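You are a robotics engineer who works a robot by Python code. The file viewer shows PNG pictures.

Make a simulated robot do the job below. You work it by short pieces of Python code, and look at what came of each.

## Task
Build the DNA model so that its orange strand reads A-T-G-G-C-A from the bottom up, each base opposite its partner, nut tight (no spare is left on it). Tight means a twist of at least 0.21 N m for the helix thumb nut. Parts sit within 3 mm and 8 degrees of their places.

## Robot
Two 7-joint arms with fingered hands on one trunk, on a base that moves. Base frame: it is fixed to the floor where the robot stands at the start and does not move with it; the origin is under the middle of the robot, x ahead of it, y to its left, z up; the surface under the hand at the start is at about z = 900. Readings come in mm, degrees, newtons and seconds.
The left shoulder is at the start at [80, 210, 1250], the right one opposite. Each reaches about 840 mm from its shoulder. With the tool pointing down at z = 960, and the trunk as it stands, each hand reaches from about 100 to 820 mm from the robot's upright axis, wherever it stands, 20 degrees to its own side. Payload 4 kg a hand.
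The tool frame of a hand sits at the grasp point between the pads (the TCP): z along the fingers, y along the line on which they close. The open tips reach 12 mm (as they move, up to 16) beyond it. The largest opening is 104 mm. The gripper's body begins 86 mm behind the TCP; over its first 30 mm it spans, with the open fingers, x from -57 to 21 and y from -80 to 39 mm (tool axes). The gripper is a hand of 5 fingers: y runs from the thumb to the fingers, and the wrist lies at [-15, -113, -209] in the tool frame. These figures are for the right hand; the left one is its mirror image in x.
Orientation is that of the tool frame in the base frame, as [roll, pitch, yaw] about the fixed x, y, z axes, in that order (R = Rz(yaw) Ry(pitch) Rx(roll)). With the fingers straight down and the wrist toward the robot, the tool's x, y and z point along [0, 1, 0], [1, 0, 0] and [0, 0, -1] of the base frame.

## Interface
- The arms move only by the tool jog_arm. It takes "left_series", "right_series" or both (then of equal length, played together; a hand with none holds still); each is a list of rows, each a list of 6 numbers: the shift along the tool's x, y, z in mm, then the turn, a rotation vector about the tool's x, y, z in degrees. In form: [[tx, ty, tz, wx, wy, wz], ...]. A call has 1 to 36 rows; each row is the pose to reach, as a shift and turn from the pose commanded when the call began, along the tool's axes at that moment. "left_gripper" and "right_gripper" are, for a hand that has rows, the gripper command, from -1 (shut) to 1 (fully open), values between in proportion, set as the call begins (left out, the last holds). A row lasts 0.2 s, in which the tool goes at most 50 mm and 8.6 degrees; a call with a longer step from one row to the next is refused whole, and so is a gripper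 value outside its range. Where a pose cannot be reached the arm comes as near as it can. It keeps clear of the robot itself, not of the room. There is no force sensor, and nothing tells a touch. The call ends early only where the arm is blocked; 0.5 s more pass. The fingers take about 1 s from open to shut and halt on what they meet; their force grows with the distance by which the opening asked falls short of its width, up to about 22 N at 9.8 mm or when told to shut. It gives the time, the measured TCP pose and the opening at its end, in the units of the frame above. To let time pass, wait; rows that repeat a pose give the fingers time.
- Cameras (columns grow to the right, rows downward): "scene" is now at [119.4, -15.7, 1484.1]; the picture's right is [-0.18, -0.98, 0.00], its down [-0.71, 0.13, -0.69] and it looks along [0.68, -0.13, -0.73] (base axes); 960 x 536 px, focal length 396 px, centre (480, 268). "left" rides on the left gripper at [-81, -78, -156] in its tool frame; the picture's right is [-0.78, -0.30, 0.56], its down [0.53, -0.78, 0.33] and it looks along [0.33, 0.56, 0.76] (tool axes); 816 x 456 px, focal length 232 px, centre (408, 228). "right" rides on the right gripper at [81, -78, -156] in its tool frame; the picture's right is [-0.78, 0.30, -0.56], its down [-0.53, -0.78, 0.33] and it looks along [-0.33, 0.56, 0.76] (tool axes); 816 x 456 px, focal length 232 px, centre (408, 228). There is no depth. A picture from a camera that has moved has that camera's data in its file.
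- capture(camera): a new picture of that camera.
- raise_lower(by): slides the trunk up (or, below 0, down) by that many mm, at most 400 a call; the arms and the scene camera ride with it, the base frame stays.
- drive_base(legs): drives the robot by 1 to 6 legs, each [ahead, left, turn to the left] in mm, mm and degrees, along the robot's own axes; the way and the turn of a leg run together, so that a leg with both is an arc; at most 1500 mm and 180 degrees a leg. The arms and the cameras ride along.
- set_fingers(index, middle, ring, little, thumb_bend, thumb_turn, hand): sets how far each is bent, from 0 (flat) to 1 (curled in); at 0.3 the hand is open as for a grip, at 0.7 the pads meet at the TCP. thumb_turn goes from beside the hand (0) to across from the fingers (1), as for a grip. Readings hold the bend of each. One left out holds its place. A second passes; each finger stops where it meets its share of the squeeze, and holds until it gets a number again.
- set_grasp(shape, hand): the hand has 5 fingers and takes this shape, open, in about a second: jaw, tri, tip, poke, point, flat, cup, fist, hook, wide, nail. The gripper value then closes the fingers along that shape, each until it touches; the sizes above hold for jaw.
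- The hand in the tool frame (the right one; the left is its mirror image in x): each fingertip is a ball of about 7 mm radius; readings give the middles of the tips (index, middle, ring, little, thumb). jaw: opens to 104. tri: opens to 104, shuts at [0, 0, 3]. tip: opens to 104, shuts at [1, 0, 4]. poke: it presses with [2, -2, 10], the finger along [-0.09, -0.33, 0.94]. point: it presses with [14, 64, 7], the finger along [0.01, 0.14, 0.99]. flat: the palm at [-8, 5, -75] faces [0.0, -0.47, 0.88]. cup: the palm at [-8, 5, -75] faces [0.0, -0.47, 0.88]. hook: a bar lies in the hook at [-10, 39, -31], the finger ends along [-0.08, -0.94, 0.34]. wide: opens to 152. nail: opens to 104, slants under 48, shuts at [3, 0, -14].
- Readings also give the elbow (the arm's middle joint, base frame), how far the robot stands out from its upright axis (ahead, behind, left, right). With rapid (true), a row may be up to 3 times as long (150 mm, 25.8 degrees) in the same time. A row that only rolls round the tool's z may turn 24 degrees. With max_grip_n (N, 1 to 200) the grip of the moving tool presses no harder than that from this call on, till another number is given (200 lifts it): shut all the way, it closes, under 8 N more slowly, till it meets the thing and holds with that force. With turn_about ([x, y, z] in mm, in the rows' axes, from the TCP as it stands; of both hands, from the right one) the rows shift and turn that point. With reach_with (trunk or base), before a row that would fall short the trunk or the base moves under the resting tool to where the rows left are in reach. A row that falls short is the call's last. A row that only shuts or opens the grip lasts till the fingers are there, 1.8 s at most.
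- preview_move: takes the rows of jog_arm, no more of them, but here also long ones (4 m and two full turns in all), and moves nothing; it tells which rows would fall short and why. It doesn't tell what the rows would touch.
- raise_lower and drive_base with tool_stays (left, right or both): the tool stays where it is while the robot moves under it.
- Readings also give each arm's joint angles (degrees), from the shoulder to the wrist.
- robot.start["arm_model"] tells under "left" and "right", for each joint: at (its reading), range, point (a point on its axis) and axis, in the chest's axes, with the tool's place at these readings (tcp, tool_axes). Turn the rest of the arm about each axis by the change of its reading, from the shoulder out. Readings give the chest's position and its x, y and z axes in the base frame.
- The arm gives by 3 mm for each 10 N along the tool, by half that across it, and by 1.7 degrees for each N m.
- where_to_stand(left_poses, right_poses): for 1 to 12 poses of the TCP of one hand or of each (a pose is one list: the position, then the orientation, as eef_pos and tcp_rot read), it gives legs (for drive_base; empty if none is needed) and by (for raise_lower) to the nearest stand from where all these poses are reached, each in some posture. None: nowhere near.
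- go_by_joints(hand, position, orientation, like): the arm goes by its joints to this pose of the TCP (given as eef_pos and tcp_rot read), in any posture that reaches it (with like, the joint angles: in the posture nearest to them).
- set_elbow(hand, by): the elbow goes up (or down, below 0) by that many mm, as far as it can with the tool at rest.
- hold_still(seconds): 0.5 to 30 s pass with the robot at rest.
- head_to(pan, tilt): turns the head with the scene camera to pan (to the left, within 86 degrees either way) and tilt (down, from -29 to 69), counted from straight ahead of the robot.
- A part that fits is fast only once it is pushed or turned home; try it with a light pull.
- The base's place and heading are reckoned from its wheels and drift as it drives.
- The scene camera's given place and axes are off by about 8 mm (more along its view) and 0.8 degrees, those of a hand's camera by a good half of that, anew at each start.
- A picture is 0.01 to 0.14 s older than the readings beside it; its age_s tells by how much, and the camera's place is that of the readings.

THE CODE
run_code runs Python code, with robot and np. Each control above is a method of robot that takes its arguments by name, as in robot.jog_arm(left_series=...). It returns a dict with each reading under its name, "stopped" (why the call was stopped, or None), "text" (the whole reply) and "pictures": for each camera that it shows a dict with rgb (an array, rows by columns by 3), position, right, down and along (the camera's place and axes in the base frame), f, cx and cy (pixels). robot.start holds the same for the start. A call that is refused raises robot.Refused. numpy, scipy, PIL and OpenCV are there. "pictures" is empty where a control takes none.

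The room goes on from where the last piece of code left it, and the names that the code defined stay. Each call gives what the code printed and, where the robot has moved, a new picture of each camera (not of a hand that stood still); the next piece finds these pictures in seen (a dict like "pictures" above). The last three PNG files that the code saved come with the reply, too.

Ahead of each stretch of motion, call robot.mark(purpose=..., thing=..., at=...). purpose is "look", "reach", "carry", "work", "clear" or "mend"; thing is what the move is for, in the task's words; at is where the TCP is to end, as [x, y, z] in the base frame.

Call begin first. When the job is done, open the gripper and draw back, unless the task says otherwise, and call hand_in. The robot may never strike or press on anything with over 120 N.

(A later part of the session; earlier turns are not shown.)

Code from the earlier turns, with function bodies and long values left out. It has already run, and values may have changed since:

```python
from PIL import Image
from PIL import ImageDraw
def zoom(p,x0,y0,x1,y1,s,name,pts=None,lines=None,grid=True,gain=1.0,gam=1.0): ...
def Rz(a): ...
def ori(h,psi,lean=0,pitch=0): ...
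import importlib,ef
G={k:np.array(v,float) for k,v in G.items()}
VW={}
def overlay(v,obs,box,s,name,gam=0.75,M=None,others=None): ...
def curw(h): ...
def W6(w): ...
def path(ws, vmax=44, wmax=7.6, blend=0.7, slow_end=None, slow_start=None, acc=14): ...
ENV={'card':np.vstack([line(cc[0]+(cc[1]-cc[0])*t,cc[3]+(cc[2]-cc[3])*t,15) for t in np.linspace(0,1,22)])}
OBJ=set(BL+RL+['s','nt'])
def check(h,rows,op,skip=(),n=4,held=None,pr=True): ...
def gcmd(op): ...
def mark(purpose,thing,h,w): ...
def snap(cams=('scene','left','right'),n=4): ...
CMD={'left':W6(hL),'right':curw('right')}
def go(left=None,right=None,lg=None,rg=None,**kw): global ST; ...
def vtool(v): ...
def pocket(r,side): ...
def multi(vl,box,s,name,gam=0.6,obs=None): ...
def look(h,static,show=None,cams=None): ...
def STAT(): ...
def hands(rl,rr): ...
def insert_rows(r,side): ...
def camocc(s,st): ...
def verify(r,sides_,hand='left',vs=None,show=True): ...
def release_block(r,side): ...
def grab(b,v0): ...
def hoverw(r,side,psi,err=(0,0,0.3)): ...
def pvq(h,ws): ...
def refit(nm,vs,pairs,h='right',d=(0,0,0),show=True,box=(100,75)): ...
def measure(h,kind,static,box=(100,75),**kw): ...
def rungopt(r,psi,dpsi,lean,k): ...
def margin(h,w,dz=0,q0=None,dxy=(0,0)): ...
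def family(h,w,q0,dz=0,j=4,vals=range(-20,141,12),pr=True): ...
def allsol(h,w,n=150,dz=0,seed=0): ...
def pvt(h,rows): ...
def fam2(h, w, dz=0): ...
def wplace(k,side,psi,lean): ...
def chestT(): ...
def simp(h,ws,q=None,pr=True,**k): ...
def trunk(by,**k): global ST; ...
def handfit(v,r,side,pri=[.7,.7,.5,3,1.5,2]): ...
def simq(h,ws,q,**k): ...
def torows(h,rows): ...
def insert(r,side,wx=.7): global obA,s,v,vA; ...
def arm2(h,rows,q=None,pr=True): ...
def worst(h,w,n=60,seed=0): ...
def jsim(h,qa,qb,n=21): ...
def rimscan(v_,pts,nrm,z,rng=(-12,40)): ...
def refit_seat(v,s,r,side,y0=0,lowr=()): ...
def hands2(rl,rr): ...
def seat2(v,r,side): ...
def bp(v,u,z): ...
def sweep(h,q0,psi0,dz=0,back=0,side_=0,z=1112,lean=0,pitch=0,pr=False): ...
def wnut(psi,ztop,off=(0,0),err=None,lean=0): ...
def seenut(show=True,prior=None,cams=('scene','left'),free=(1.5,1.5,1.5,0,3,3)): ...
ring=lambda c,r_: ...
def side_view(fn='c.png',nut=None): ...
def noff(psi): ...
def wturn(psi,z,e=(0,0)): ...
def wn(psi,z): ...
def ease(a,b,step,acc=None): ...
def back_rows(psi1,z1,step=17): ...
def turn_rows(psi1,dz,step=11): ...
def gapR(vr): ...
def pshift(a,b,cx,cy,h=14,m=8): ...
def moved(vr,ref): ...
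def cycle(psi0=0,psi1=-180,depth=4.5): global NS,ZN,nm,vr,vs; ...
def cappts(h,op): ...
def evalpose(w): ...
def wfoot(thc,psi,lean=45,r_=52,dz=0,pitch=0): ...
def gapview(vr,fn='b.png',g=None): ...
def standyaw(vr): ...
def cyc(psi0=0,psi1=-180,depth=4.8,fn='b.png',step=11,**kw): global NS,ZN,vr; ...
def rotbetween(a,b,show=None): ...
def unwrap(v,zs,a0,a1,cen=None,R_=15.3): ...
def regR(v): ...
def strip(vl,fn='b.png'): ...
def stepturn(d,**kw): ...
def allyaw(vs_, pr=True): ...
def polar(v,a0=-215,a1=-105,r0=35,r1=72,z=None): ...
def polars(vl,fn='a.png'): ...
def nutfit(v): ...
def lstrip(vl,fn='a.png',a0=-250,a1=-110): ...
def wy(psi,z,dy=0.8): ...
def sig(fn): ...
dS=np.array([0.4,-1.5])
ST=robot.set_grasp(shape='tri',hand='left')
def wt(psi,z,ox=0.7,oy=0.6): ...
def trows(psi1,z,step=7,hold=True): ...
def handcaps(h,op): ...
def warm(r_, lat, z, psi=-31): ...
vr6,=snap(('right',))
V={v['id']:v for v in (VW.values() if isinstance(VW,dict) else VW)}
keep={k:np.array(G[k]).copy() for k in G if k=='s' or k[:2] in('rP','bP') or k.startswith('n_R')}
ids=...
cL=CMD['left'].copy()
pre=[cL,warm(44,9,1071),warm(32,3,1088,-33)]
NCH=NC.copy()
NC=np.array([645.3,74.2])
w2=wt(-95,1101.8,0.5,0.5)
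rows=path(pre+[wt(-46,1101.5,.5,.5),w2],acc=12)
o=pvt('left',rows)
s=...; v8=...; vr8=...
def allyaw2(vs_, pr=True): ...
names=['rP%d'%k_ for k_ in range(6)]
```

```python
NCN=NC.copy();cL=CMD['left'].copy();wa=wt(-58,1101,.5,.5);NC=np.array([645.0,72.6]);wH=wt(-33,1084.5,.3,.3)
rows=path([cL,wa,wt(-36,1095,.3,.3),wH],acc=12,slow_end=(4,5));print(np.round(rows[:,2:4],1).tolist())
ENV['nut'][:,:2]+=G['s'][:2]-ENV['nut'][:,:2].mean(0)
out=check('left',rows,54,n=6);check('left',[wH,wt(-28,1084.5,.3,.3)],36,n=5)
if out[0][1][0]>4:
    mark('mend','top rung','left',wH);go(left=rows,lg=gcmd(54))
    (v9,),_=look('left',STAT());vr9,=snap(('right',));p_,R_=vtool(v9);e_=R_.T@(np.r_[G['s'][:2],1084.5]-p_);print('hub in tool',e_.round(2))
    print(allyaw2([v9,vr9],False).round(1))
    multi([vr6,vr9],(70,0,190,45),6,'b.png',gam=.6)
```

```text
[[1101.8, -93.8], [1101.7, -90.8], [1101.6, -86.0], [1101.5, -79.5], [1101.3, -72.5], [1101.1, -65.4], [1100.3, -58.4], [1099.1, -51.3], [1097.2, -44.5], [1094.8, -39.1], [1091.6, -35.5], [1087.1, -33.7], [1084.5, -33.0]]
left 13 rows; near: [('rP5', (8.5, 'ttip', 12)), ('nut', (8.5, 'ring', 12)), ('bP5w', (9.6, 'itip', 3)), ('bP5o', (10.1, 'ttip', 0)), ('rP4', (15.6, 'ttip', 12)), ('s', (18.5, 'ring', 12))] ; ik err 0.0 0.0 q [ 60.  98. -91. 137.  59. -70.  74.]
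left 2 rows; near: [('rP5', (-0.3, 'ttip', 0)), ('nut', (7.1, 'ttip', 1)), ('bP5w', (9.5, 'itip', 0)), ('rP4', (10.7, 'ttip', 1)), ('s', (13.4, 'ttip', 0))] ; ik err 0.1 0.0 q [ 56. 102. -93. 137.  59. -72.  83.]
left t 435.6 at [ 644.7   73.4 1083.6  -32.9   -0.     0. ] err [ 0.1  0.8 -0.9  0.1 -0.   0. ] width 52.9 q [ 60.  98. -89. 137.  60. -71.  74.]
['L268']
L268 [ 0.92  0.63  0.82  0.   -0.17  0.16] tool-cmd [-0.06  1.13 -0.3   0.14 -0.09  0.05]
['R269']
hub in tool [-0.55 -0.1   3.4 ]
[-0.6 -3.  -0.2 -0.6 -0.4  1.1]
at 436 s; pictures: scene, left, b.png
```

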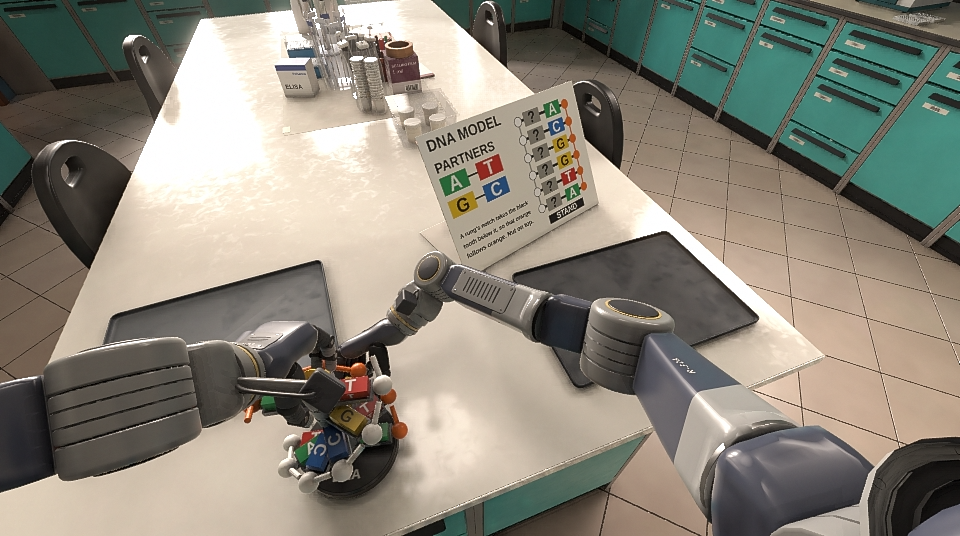

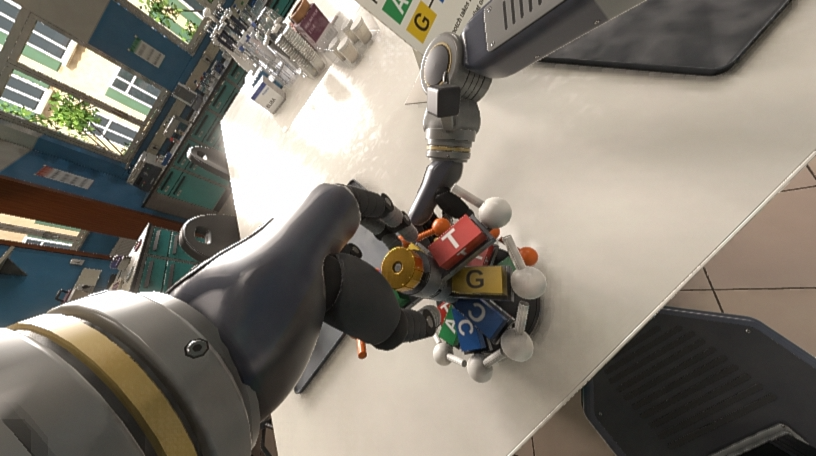

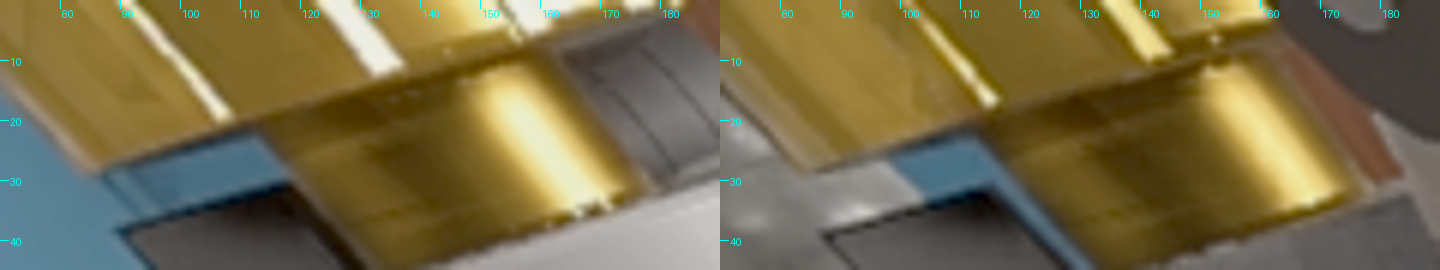

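```python
NC=NC+(ori('left',-33)@[-0.8,0.2,0])[:2];w1=wt(-33,1084.5,.3,.3)
mark('mend','top rung','left',w1);go(left=[w1,w1,w1],lg=-1,max_grip_n=8)
print(ST['left_fingertips'],ST['left_bend'])
(va,),_=look('left',STAT());vra,=snap(('right',));ya=allyaw2([va,vra],False);print(ya.round(1))
d=float(np.clip(5.0-ya[5],0,6));print('turn',d)
if 22<ST['left_width']<42 and d>1:
    rows=[wt(a,1084.5,.3,.3) for a in ease(-33,-33+d,2.5)];mark('mend','top rung','left',rows[-1]);go(left=rows)
    print(ST['left_fingertips'],ST['left_bend'])
    (vb,),_=look('left',STAT());vrb,=snap(('right',));s,=snap(('scene',));camocc(s,s['st']);yb=allyaw2([s,vb,vrb])
    multi([vr9,vrb],(70,0,190,45),6,'b.png',gam=.6)
```

```text
left t 437.5 at [ 644.5   71.8 1090.7  -32.8   -0.1   -0.5] err [ 0.2  0.1  6.2  0.2 -0.1 -0.5] width 18.1 q [ 60.  99. -88. 137.  61. -72.  74.]
[[-9.5, 15.3, 5.0], [9.7, 18.0, 5.5], [24.6, -7.8, -55.3], [37.2, -7.7, -61.9], [0.0, -21.3, 3.8]] [0.62, 0.61, 0.95, 0.96, 0.62, 1.0]
['L270']
L270 [1.04 0.07 0.46 0.13 0.1  0.57] tool-cmd [ 1.09  0.05  5.67  0.75 -0.18 -0.4 ]
['R271']
[-0.6 -3.3 -1.4 -1.8 -1.8 -1.7]
turn 6.0
at 437 s; pictures: scene, left
```

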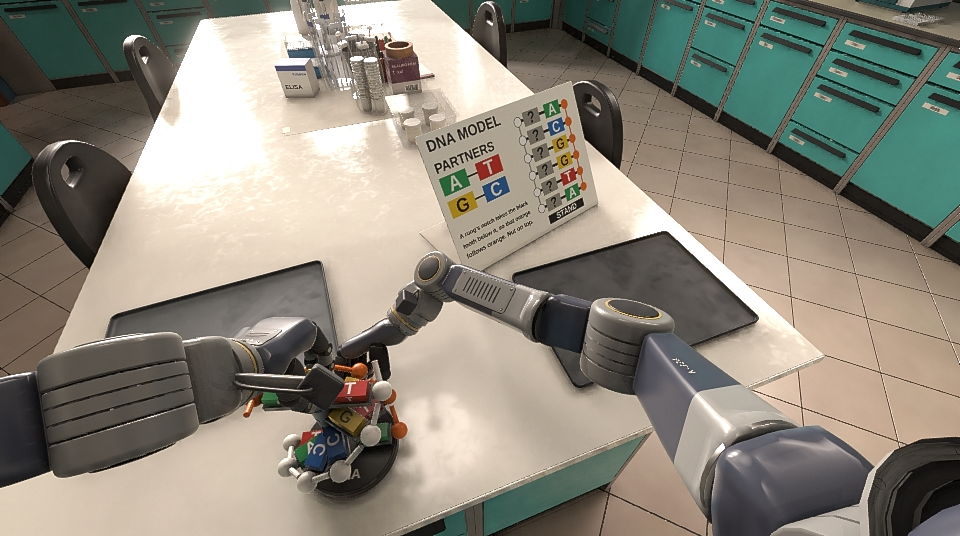

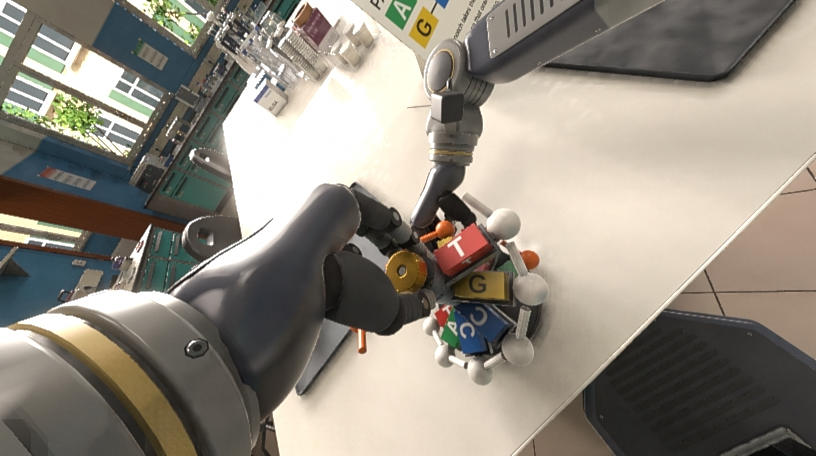

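```python
multi([vr9,vra],(40,0,300,130),3,'b.png',gam=.6);multi([v9,va],(345,195,485,345),5,'a.png',gam=.6)
p_,R_=vtool(va)
for t_,nm_ in zip(ST['left_fingertips'],'imrlt'):
    q_=p_+R_@t_-np.r_[G['s'][:2],0];print(nm_,'r',np.hypot(*q_[:2]).round(1),'th',np.degrees(np.arctan2(q_[1],q_[0])).round(),'z',q_[2].round(1))
```

```text
i r 19.5 th -63.0 z 1089.0
m r 21.8 th -7.0 z 1088.5
r r 25.1 th 73.0 z 1149.2
l r 37.4 th 67.0 z 1155.8
t r 19.7 th 148.0 z 1089.9
at 437 s; pictures: b.png, a.png
```

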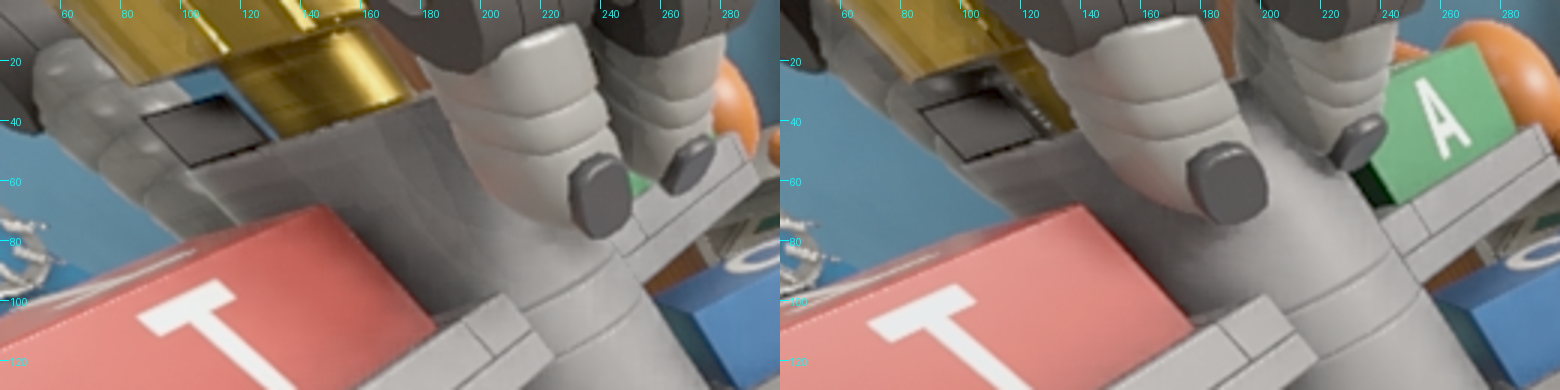

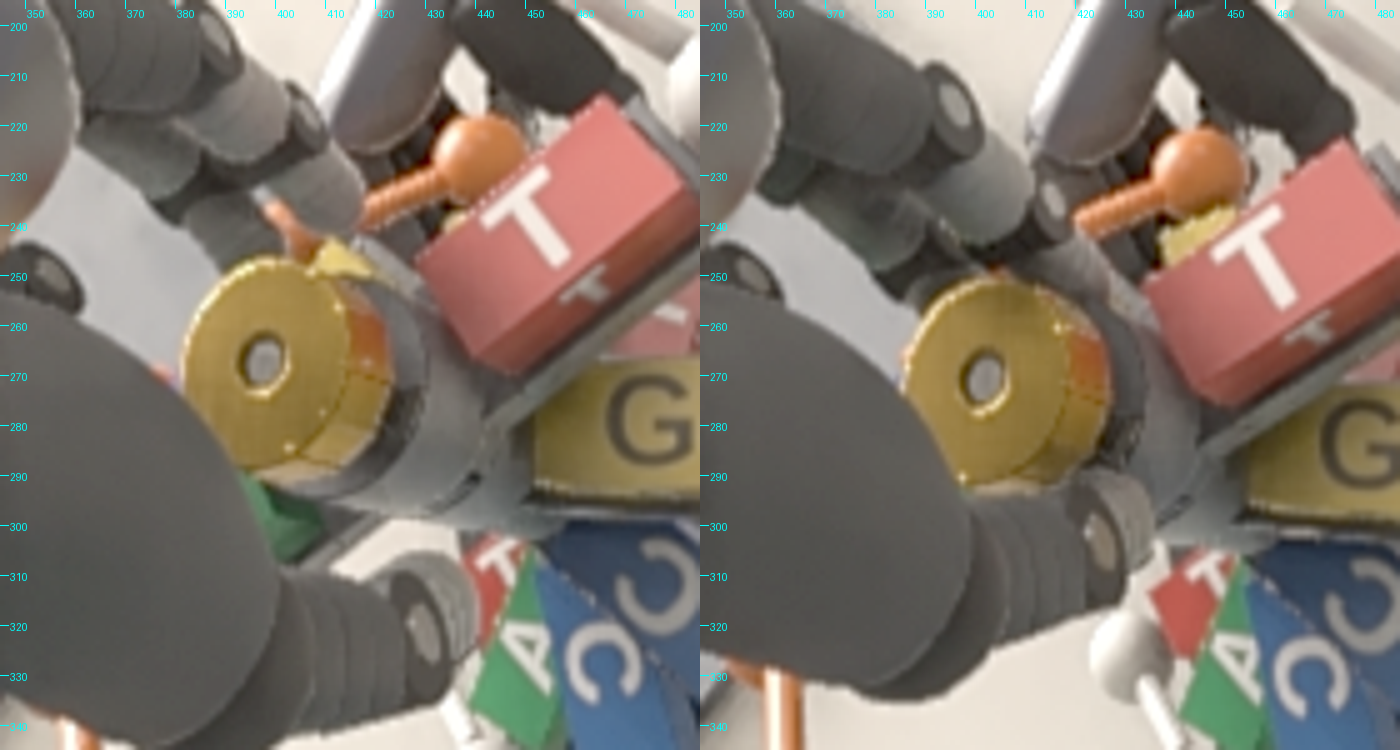

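```python
rows=[wt(a,1084.5+z_,.3,.3) for a,z_ in zip([-32,-30,-27.8,-26.4,-26],[.8,1.6,2.2,2.5,2.5])];mark('mend','top rung','left',rows[-1]);go(left=rows)
print(ST['left_fingertips'],ST['left_bend'])
(vb,),_=look('left',STAT());vrb,=snap(('right',));s,=snap(('scene',));camocc(s,s['st']);yb=allyaw2([s,vb,vrb])
multi([vra,vrb],(40,0,300,130),3,'b.png',gam=.6)
```

```text
left t 439.0 at [ 647.3   68.1 1096.3  -25.8   -0.1   -0.8] err [ 3.  -3.6  9.3  0.2 -0.1 -0.8] width 6.1 q [ 55. 100. -86. 137.  62. -79.  83.]
[[-11.9, 12.9, 6.7], [8.6, 15.2, 7.0], [24.3, -6.6, -54.6], [36.9, -7.9, -60.5], [3.8, -26.3, 5.4]] [0.59, 0.61, 0.95, 0.96, 0.66, 1.0]
['L272']
L272 [1.5  0.17 0.63 0.1  0.18 0.68] tool-cmd [ 4.27 -2.74 10.15  0.86 -0.12 -0.72]
['R273']
['S274']
yaw off nominal [-1.  -3.8 -2.6 -3.  -3.  -2.9] height [-0.1  0.  -0.3 -0.3 -0.5 -0.8] n [array([-0.02, -0.  ,  1.12,  0.03,  0.01,  0.03]), array([ 1.3 ,  0.49,  0.52, -0.04,  0.09,  0.06]), array([-0.84,  0.54,  0.36,  0.  ,  0.02,  0.14])]
at 439 s; pictures: scene, left, b.png
```

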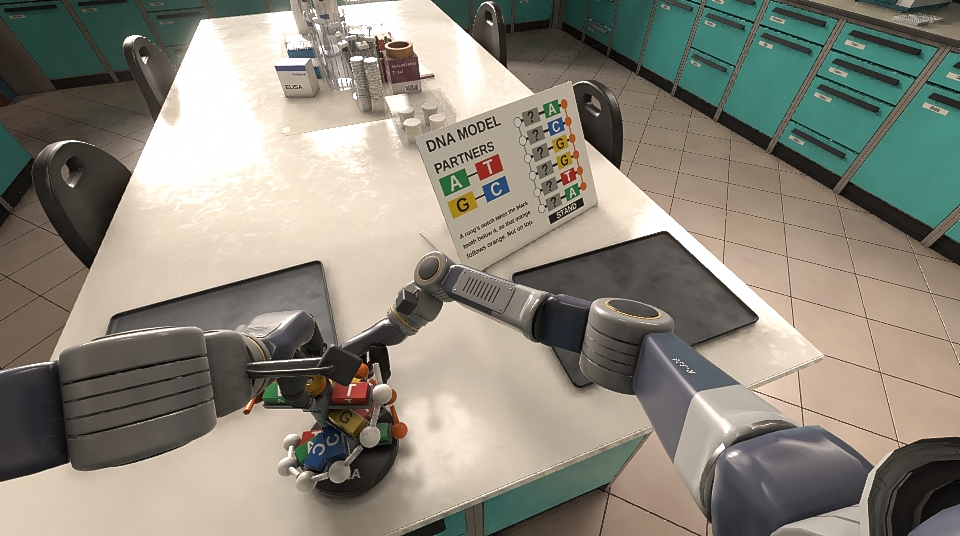

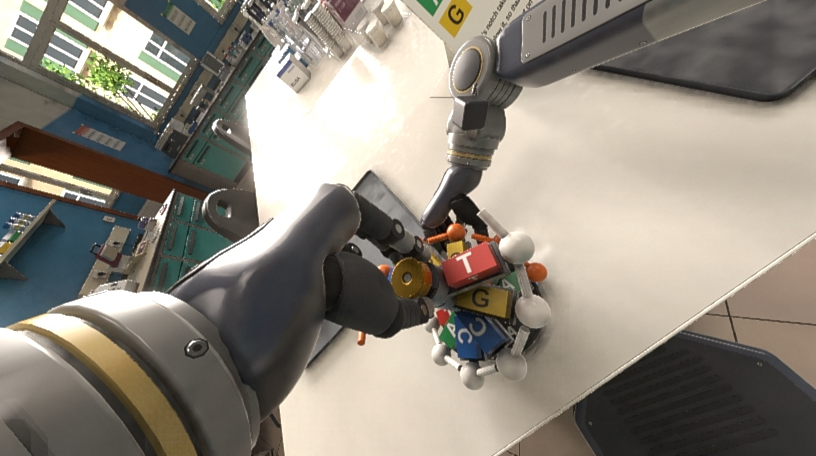

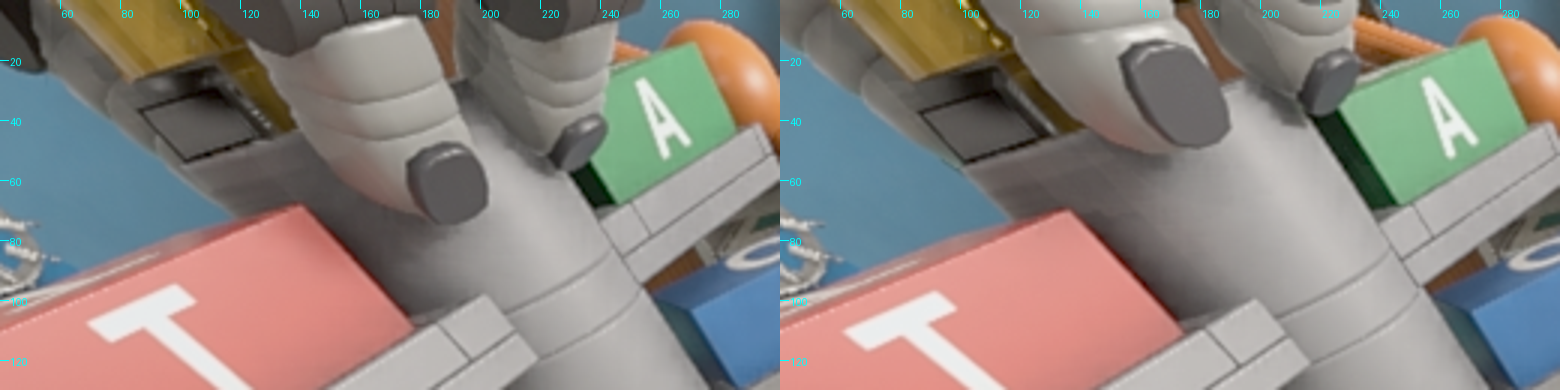

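```python
V={v['id']:v for v in (VW.values() if isinstance(VW,dict) else VW)}
ims=[]
for ks in (['R194','R196','R198'],['R201','R204','R206'],['R260','R269','R273']):
    multi([V[k] for k in ks],(75,0,175,40),5,'c.png',gam=.6);ims.append(np.array(Image.open('c.png')))
Image.fromarray(np.vstack(ims)).save('c.png')
# image column of a rim corner against its angle
v=V['R269'];cp=ef.campose(v,G)
print([(a,round(float(ef.pj(v,cp,np.r_[G['s'][:2]+15.6*np.array([np.cos(np.radians(a)),np.sin(np.radians(a))]),1098.3])[0]),1)) for a in range(-150,-49,10)])
```

```text
[(-150, 81.9), (-140, 83.0), (-130, 85.8), (-120, 90.4), (-110, 96.7), (-100, 104.4), (-90, 113.1), (-80, 122.6), (-70, 132.3), (-60, 141.9), (-50, 151.0)]
at 439 s; pictures: c.png
```

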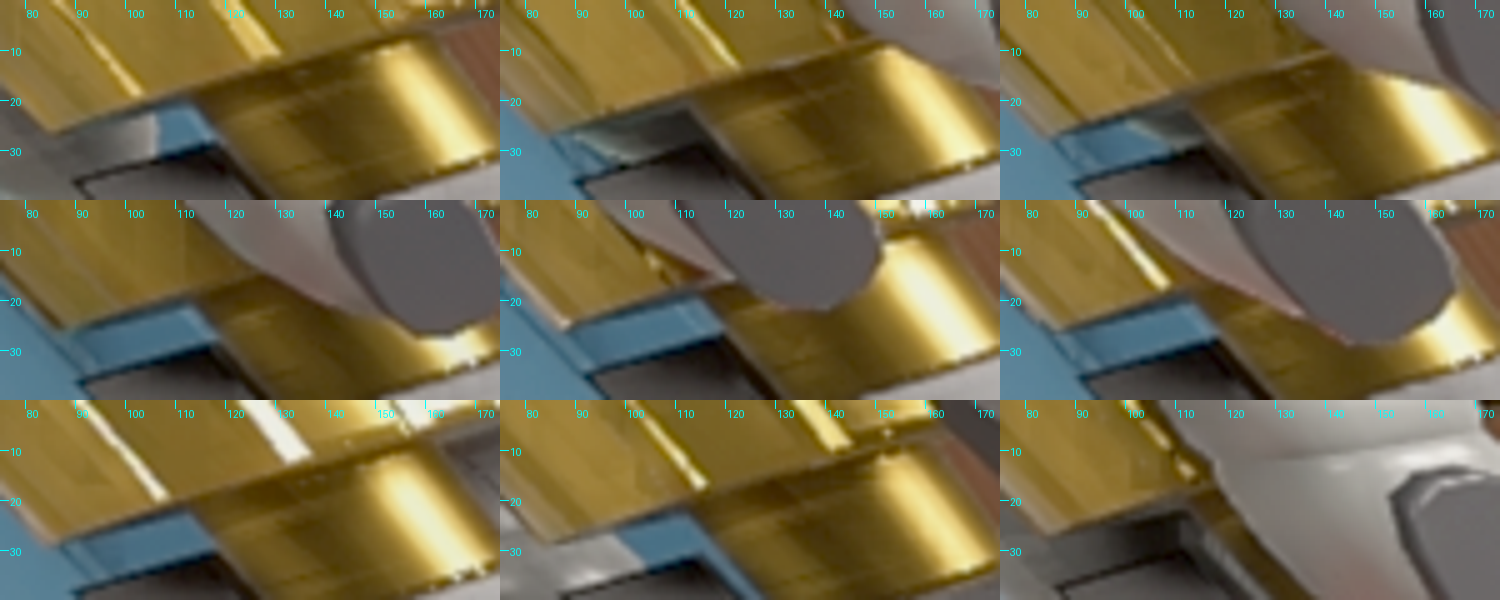

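```python
def stretch(v,box,s):
    x0,y0,x1,y1=box;a=v['rgb'][y0:y1,x0:x1].astype(float).sum(2);a=np.log(a+5);lo,hi=np.percentile(a,[8,85]);a=np.clip((a-lo)/(hi-lo),0,1)*255
    im=Image.fromarray(a.astype(np.uint8)).resize(((x1-x0)*s,(y1-y0)*s),Image.BICUBIC).convert('RGB');d=ImageDraw.Draw(im)
    for x in range((x0//10+1)*10,x1,10):d.text(((x-x0)*s,2),str(x),fill=(0,255,255))
    return np.array(im)
Image.fromarray(np.vstack([np.hstack([stretch(V[k],(72,0,142,30),10) for k in ks]) for ks in(['R196','R198'],['R201','R204'],['R206','R209'])])).save('c.png')
multi([V[k] for k in ['L195','L197','L200','L203']],(392,250,442,300),8,'a.png',gam=.9)
```

```text
at 439 s; pictures: c.png, a.png
```

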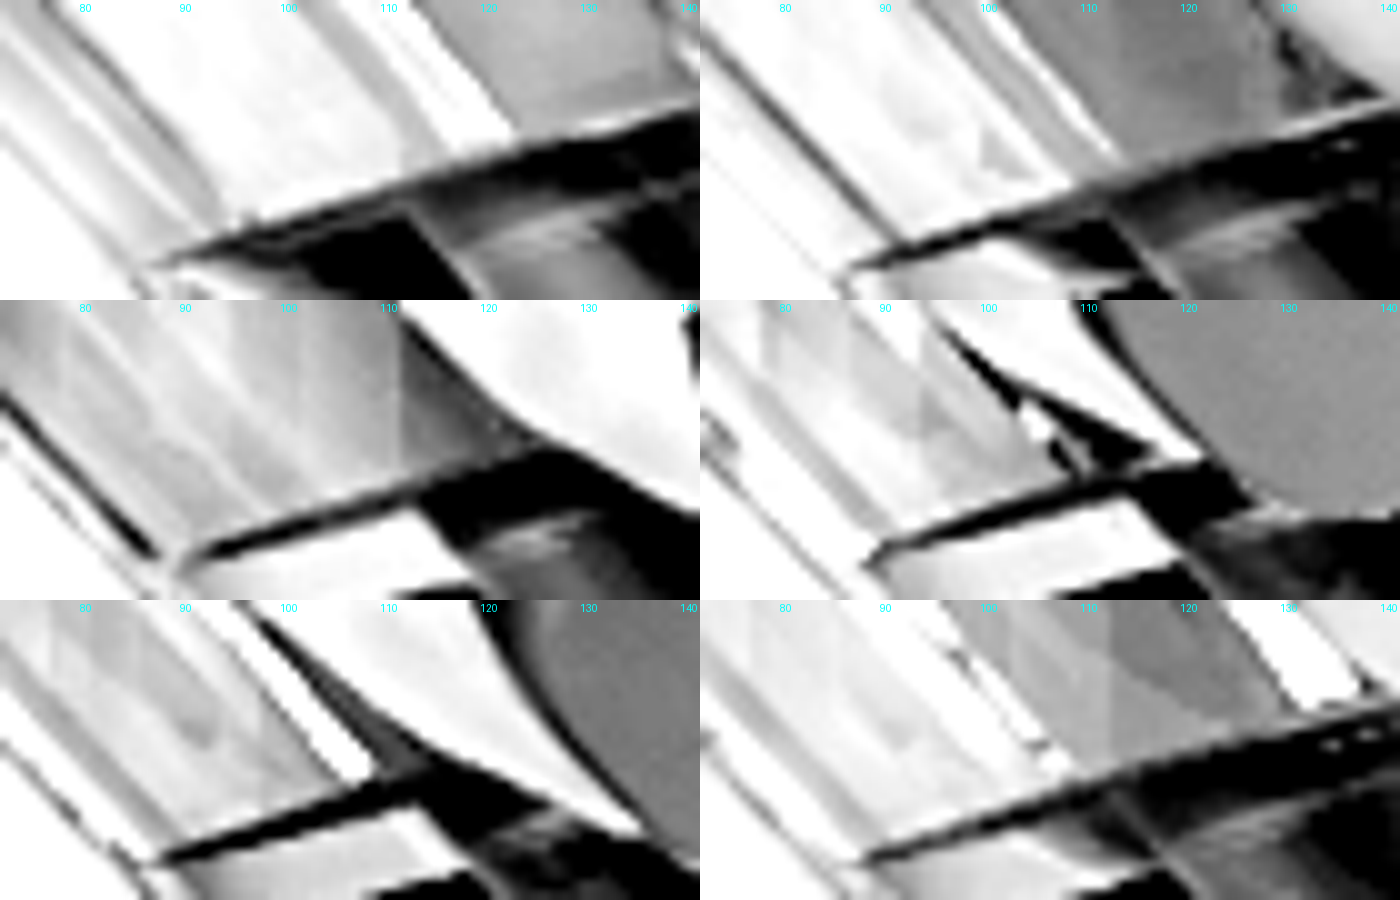

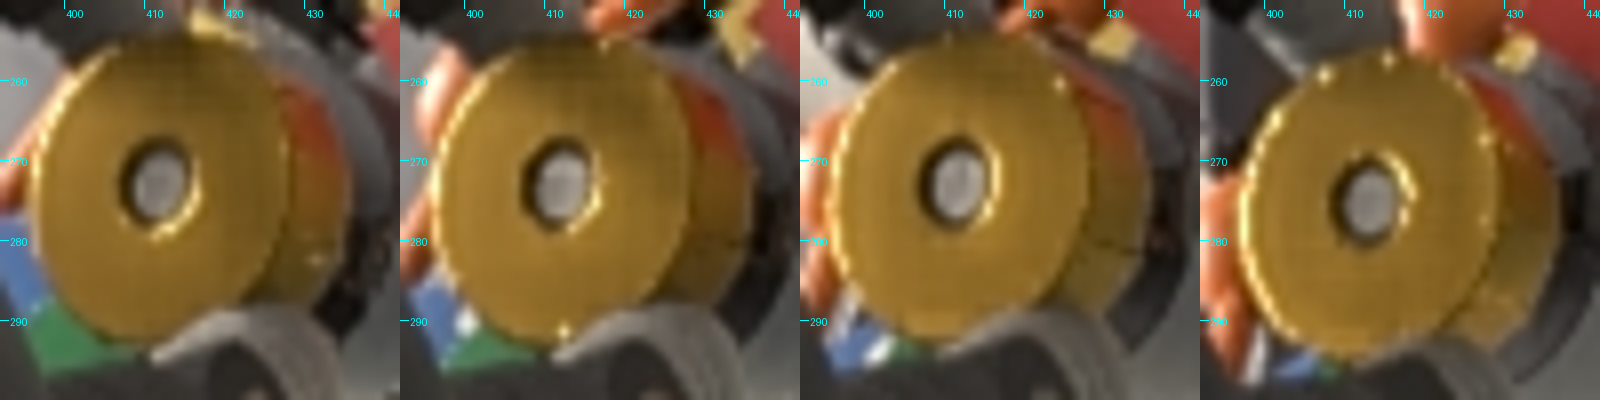

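```python
th5=G['rP5'][3];print(th5);NC=NCH.copy()
cL=CMD['left'].copy();wA=warm(44,6,1070.4,-26)
rowsA=[cL]+list(path([cL,warm(22,2,1082,-26),warm(41,4,1075.5,-26),wA],acc=10,slow_end=(4,5)))
out=check('left',rowsA,50,n=6);print(pvt('left',rowsA+[warm(43,22,1070.2,-24)]))
if out[0][1][0]>3:
    mark('mend','top rung','left',wA);go(left=rowsA,lg=gcmd(50),max_grip_n=200)
    (v6,),_=look('left',STAT());vr6b,=snap(('right',));s,=snap(('scene',));camocc(s,s['st']);y6=allyaw2([s,v6,vr6b])
    p_,R_=vtool(v6);Qr=Rz(G['rP5'][3])
    for t_,nm_ in zip(ST['left_fingertips'][:2],'im'):print(nm_,(Qr.T@(p_+R_@t_-np.r_[G['s'][:2],0])).round(1))
    multi([vr6,vr6b],(70,0,190,45),6,'b.png',gam=.6);zoom(vr6b,60,0,420,130,4,'a.png',gam=.6)
```

```text
62.3374380587925
left 6 rows; near: [('bP4o', (5.4, 'itip', 5)), ('rP5', (6.3, 'ttip', 0)), ('rP4', (7.3, 'mtip', 5)), ('bP5o', (9.2, 'mtip', 5)), ('nut', (10.0, 'ring', 0)), ('s', (19.4, 'ring', 0))] ; ik err 0.1 0.0 q [ 70.  96. -93. 138.  56. -69.  72.]
({'every row is in reach': ''}, 7)
left t 441.2 at [ 660.1  115.9 1072.2  -26.    -0.2    0.1] err [ 0.9  1.2  1.8  0.  -0.2  0.1] width 48.6 q [ 70.  97. -93. 139.  57. -69.  73.]
['L275']
L275 [ 0.97  0.12 -1.08  0.02  0.03  0.07] tool-cmd [ 1.3   1.25  0.86  0.1  -0.22 -0.  ]
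['R276']
['S277']
yaw off nominal [-1.  -3.9 -2.6 -2.9 -2.9 -4.7] height [ 0.2  0.2  0.  -0.  -0.3 -0.5] n [array([-0.1 , -0.1 ,  0.91,  0.05, -0.  , -0.01]), array([ 0.98,  0.07, -0.88,  0.05,  0.04,  0.06]), array([ 0.14,  0.26, -0.  , -0.17,  0.02,  0.1 ])]
i [  38.2  -25.7 1070.7]
m [  56.3  -24.3 1071.7]
at 441 s; pictures: scene, left, b.png, a.png
```

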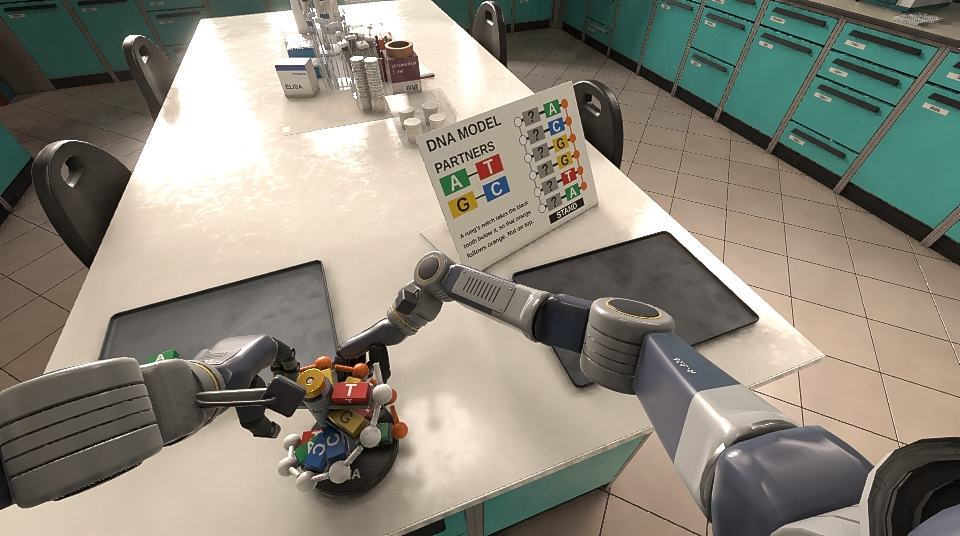

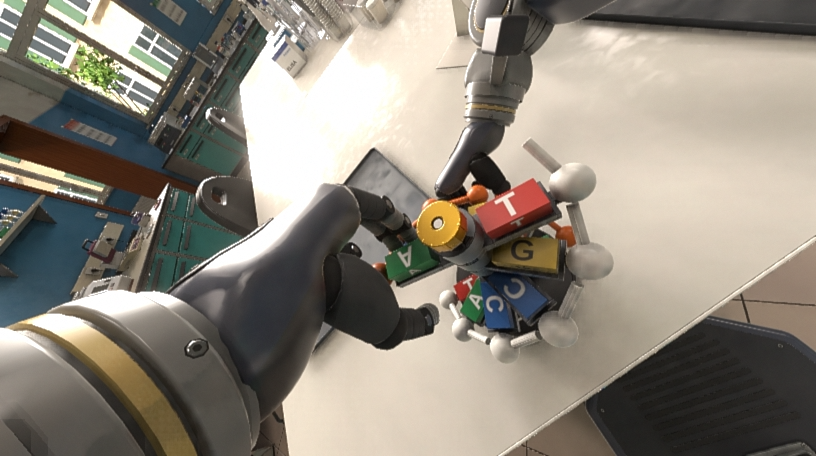

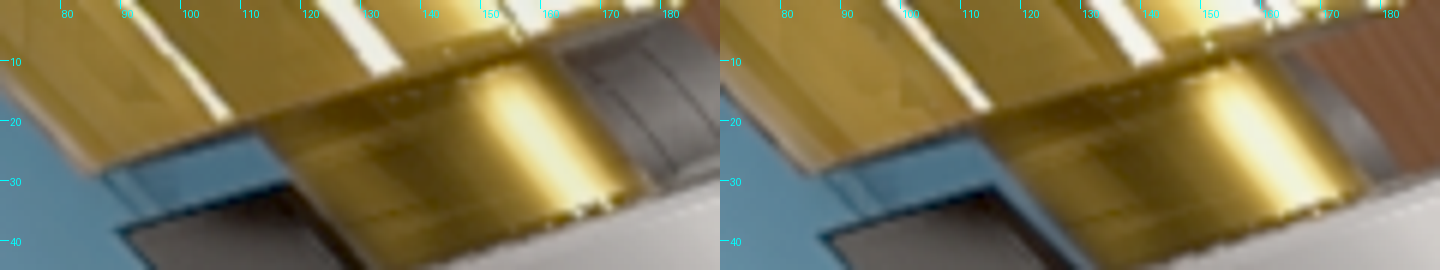

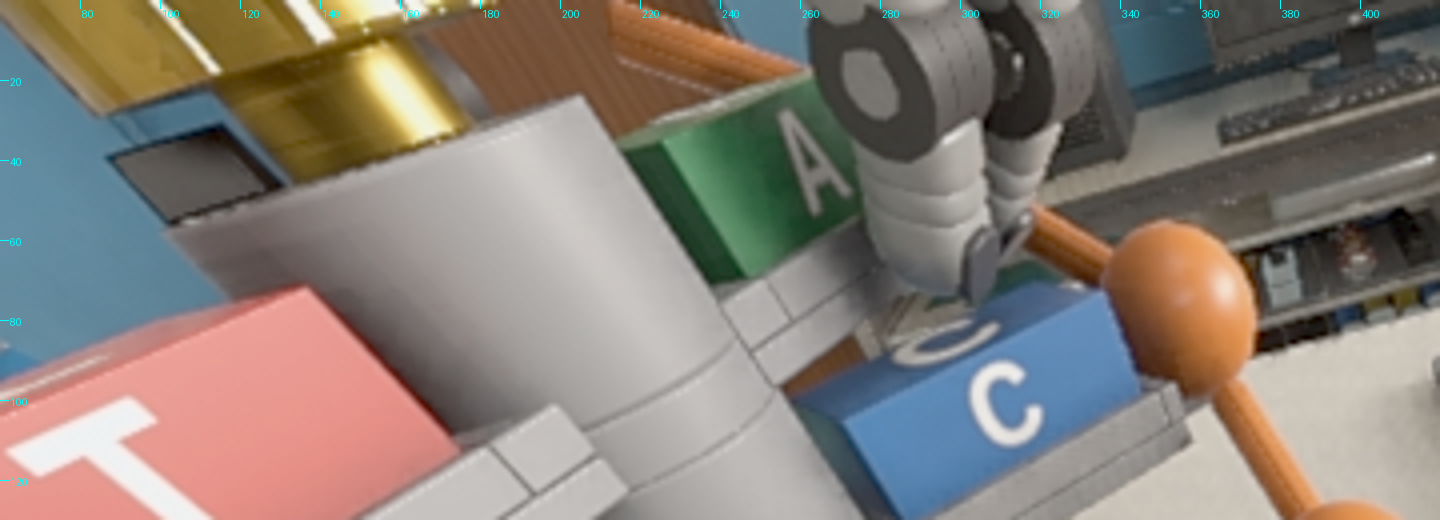

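```python
rowsP=[warm(43.8,8,1069.8,-25.7),warm(43.5,11.5,1069.6,-25),warm(43.1,15,1069.6,-24.2),warm(42.7,17.8,1069.6,-23.5),warm(42.5,19.3,1069.6,-23.1),warm(42.5,19.6,1069.6,-23)]
mark('mend','top rung','left',rowsP[-1]);go(left=rowsP);print(ST['left_fingertips'][:2],ST['right_eef_pos'])
(v7,),_=look('left',STAT());vr7,=snap(('right',));s,=snap(('scene',));camocc(s,s['st']);allyaw2([s,v7,vr7],False);y7=allyaw2([s,v7,vr7])
p_,R_=vtool(v7);Qr=Rz(G['rP5'][3])
for t_,nm_ in zip(ST['left_fingertips'][:2],'im'):print(nm_,(Qr.T@(p_+R_@t_-np.r_[G['s'][:2],0])).round(1))
multi([vr6b,vr7],(70,0,190,45),6,'b.png',gam=.6);overlay(vr7,names,(0,0,450,300),3,'a.png',gam=.6,others=list(OBJ))
```

```text
left t 442.6 at [ 650.7  118.5 1070.8  -23.3   -0.3   -0.6] err [ 4.2 -1.1  1.2 -0.3 -0.3 -0.6] width 54.6 q [ 69.  96. -93. 142.  54. -73.  79.]
[[-9.1, 37.3, 4.6], [8.4, 38.7, 3.4]] [692.9, 41.3, 926.7]
['L278']
L278 [ 1.   -0.39  0.39  0.02 -0.13 -0.34] tool-cmd [ 5.61 -1.21  1.27 -0.49 -0.33 -0.65]
['R279']
['S280']
yaw off nominal [-0.5 -3.4 -2.  -2.4 -2.4 -6.5] height [ 0.   0.1 -0.3 -0.1 -0.4 -0.7] n [array([0.6 , 0.23, 0.7 , 0.01, 0.06, 0.02]), array([ 0.75, -0.41,  0.49,  0.02, -0.03, -0.03]), array([-0.29, -0.56,  0.5 , -0.11, -0.04,  0.08])]
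i [  39.   -21.3 1070.4]
m [  56.5  -20.2 1071.7]
at 443 s; pictures: scene, left, b.png, a.png
```

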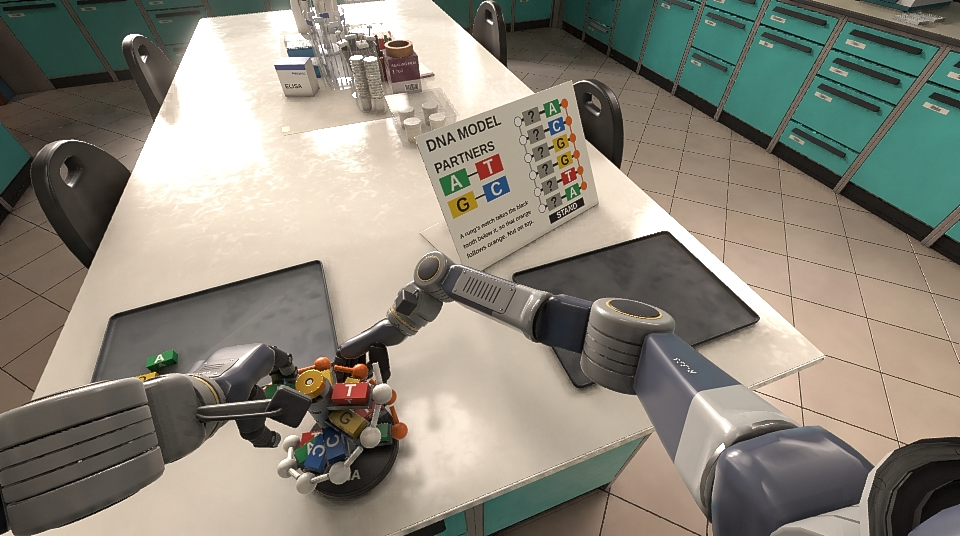

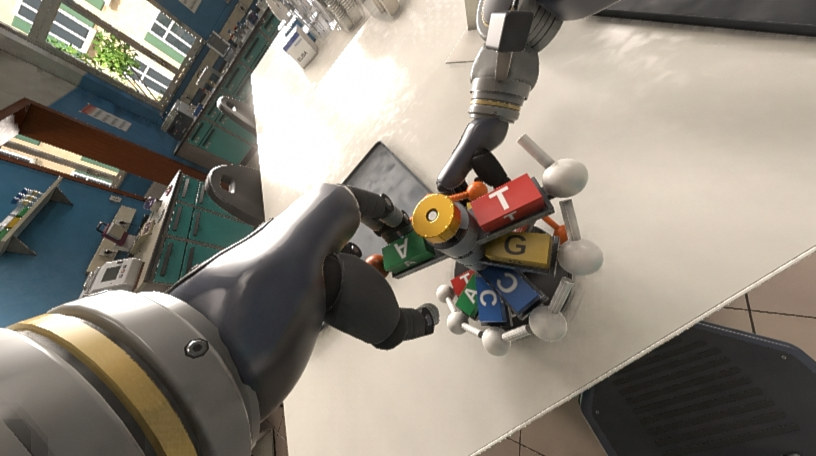

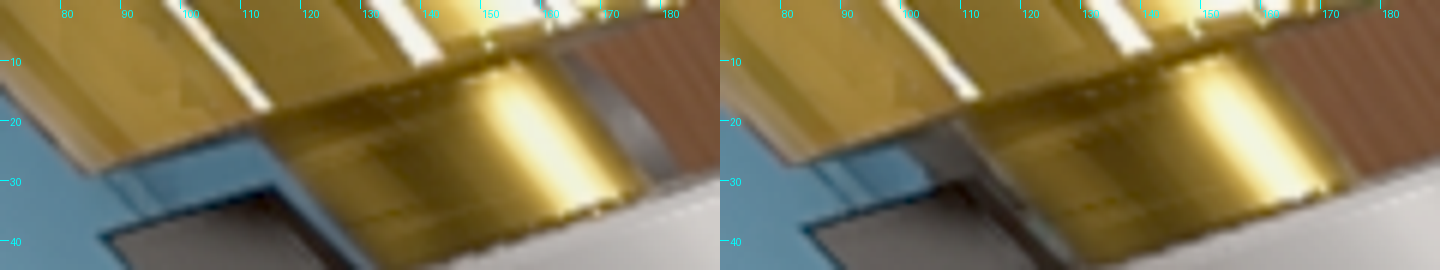

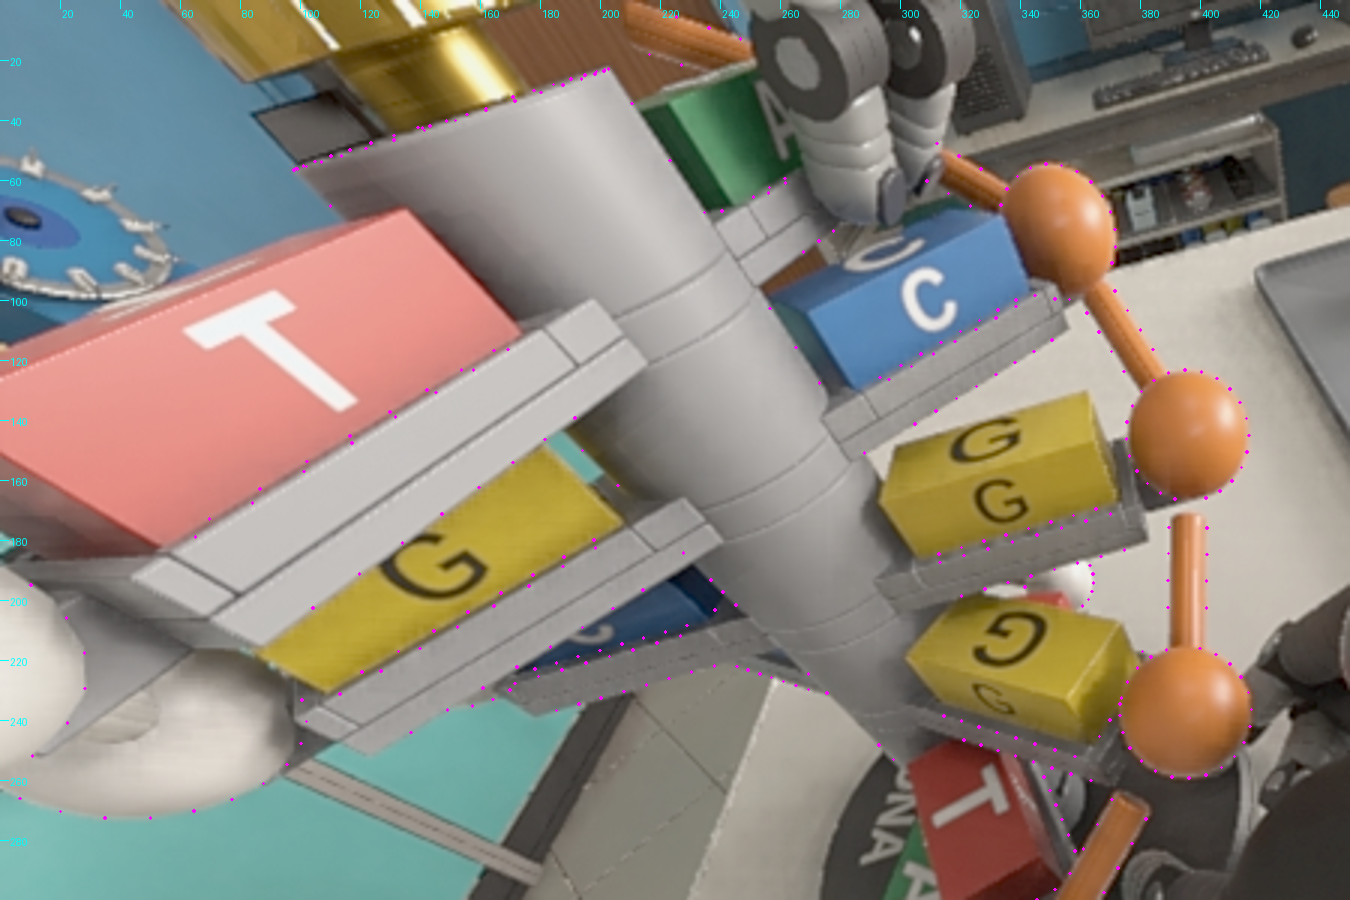

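```python
robot.mark(purpose='mend',thing='top rung',at=[float(a) for a in ST['left_eef_pos']])
ST=robot.hold_still(seconds=1.0);print(ST['t'],(curw('left')-CMD['left']).round(1),ST['left_fingertips'][:2],ST['right_eef_pos'])
(v7b,),_=look('left',STAT());vr7b,=snap(('right',));s,=snap(('scene',));camocc(s,s['st']);allyaw2([s,v7b,vr7b],False);y7=allyaw2([s,v7b,vr7b])
multi([vr7,vr7b],(40,0,420,270),2,'a.png',gam=.6);multi([vr7,vr7b],(70,0,190,45),6,'b.png',gam=.6)
```

```text
443.6 [ 3.8 -1.2  1.  -0.3 -0.3 -0.5] [[-9.1, 37.3, 4.6], [8.4, 38.7, 3.4]] [692.9, 41.3, 926.7]
['L281']
L281 [ 0.51 -0.29  0.28  0.13 -0.01 -0.12] tool-cmd [ 4.81 -1.27  1.01 -0.32 -0.38 -0.46]
['R282']
['S283']
yaw off nominal [-0.5 -3.3 -2.  -2.4 -2.3 -6.3] height [-0.   0.  -0.3 -0.1 -0.4 -0.6] n [array([ 0.64,  0.31,  0.73, -0.  ,  0.06,  0.03]), array([ 0.45, -0.25,  0.3 ,  0.09,  0.01, -0.01]), array([-0.19, -0.58,  0.53, -0.11, -0.03,  0.09])]
at 444 s; pictures: scene, a.png, b.png
```

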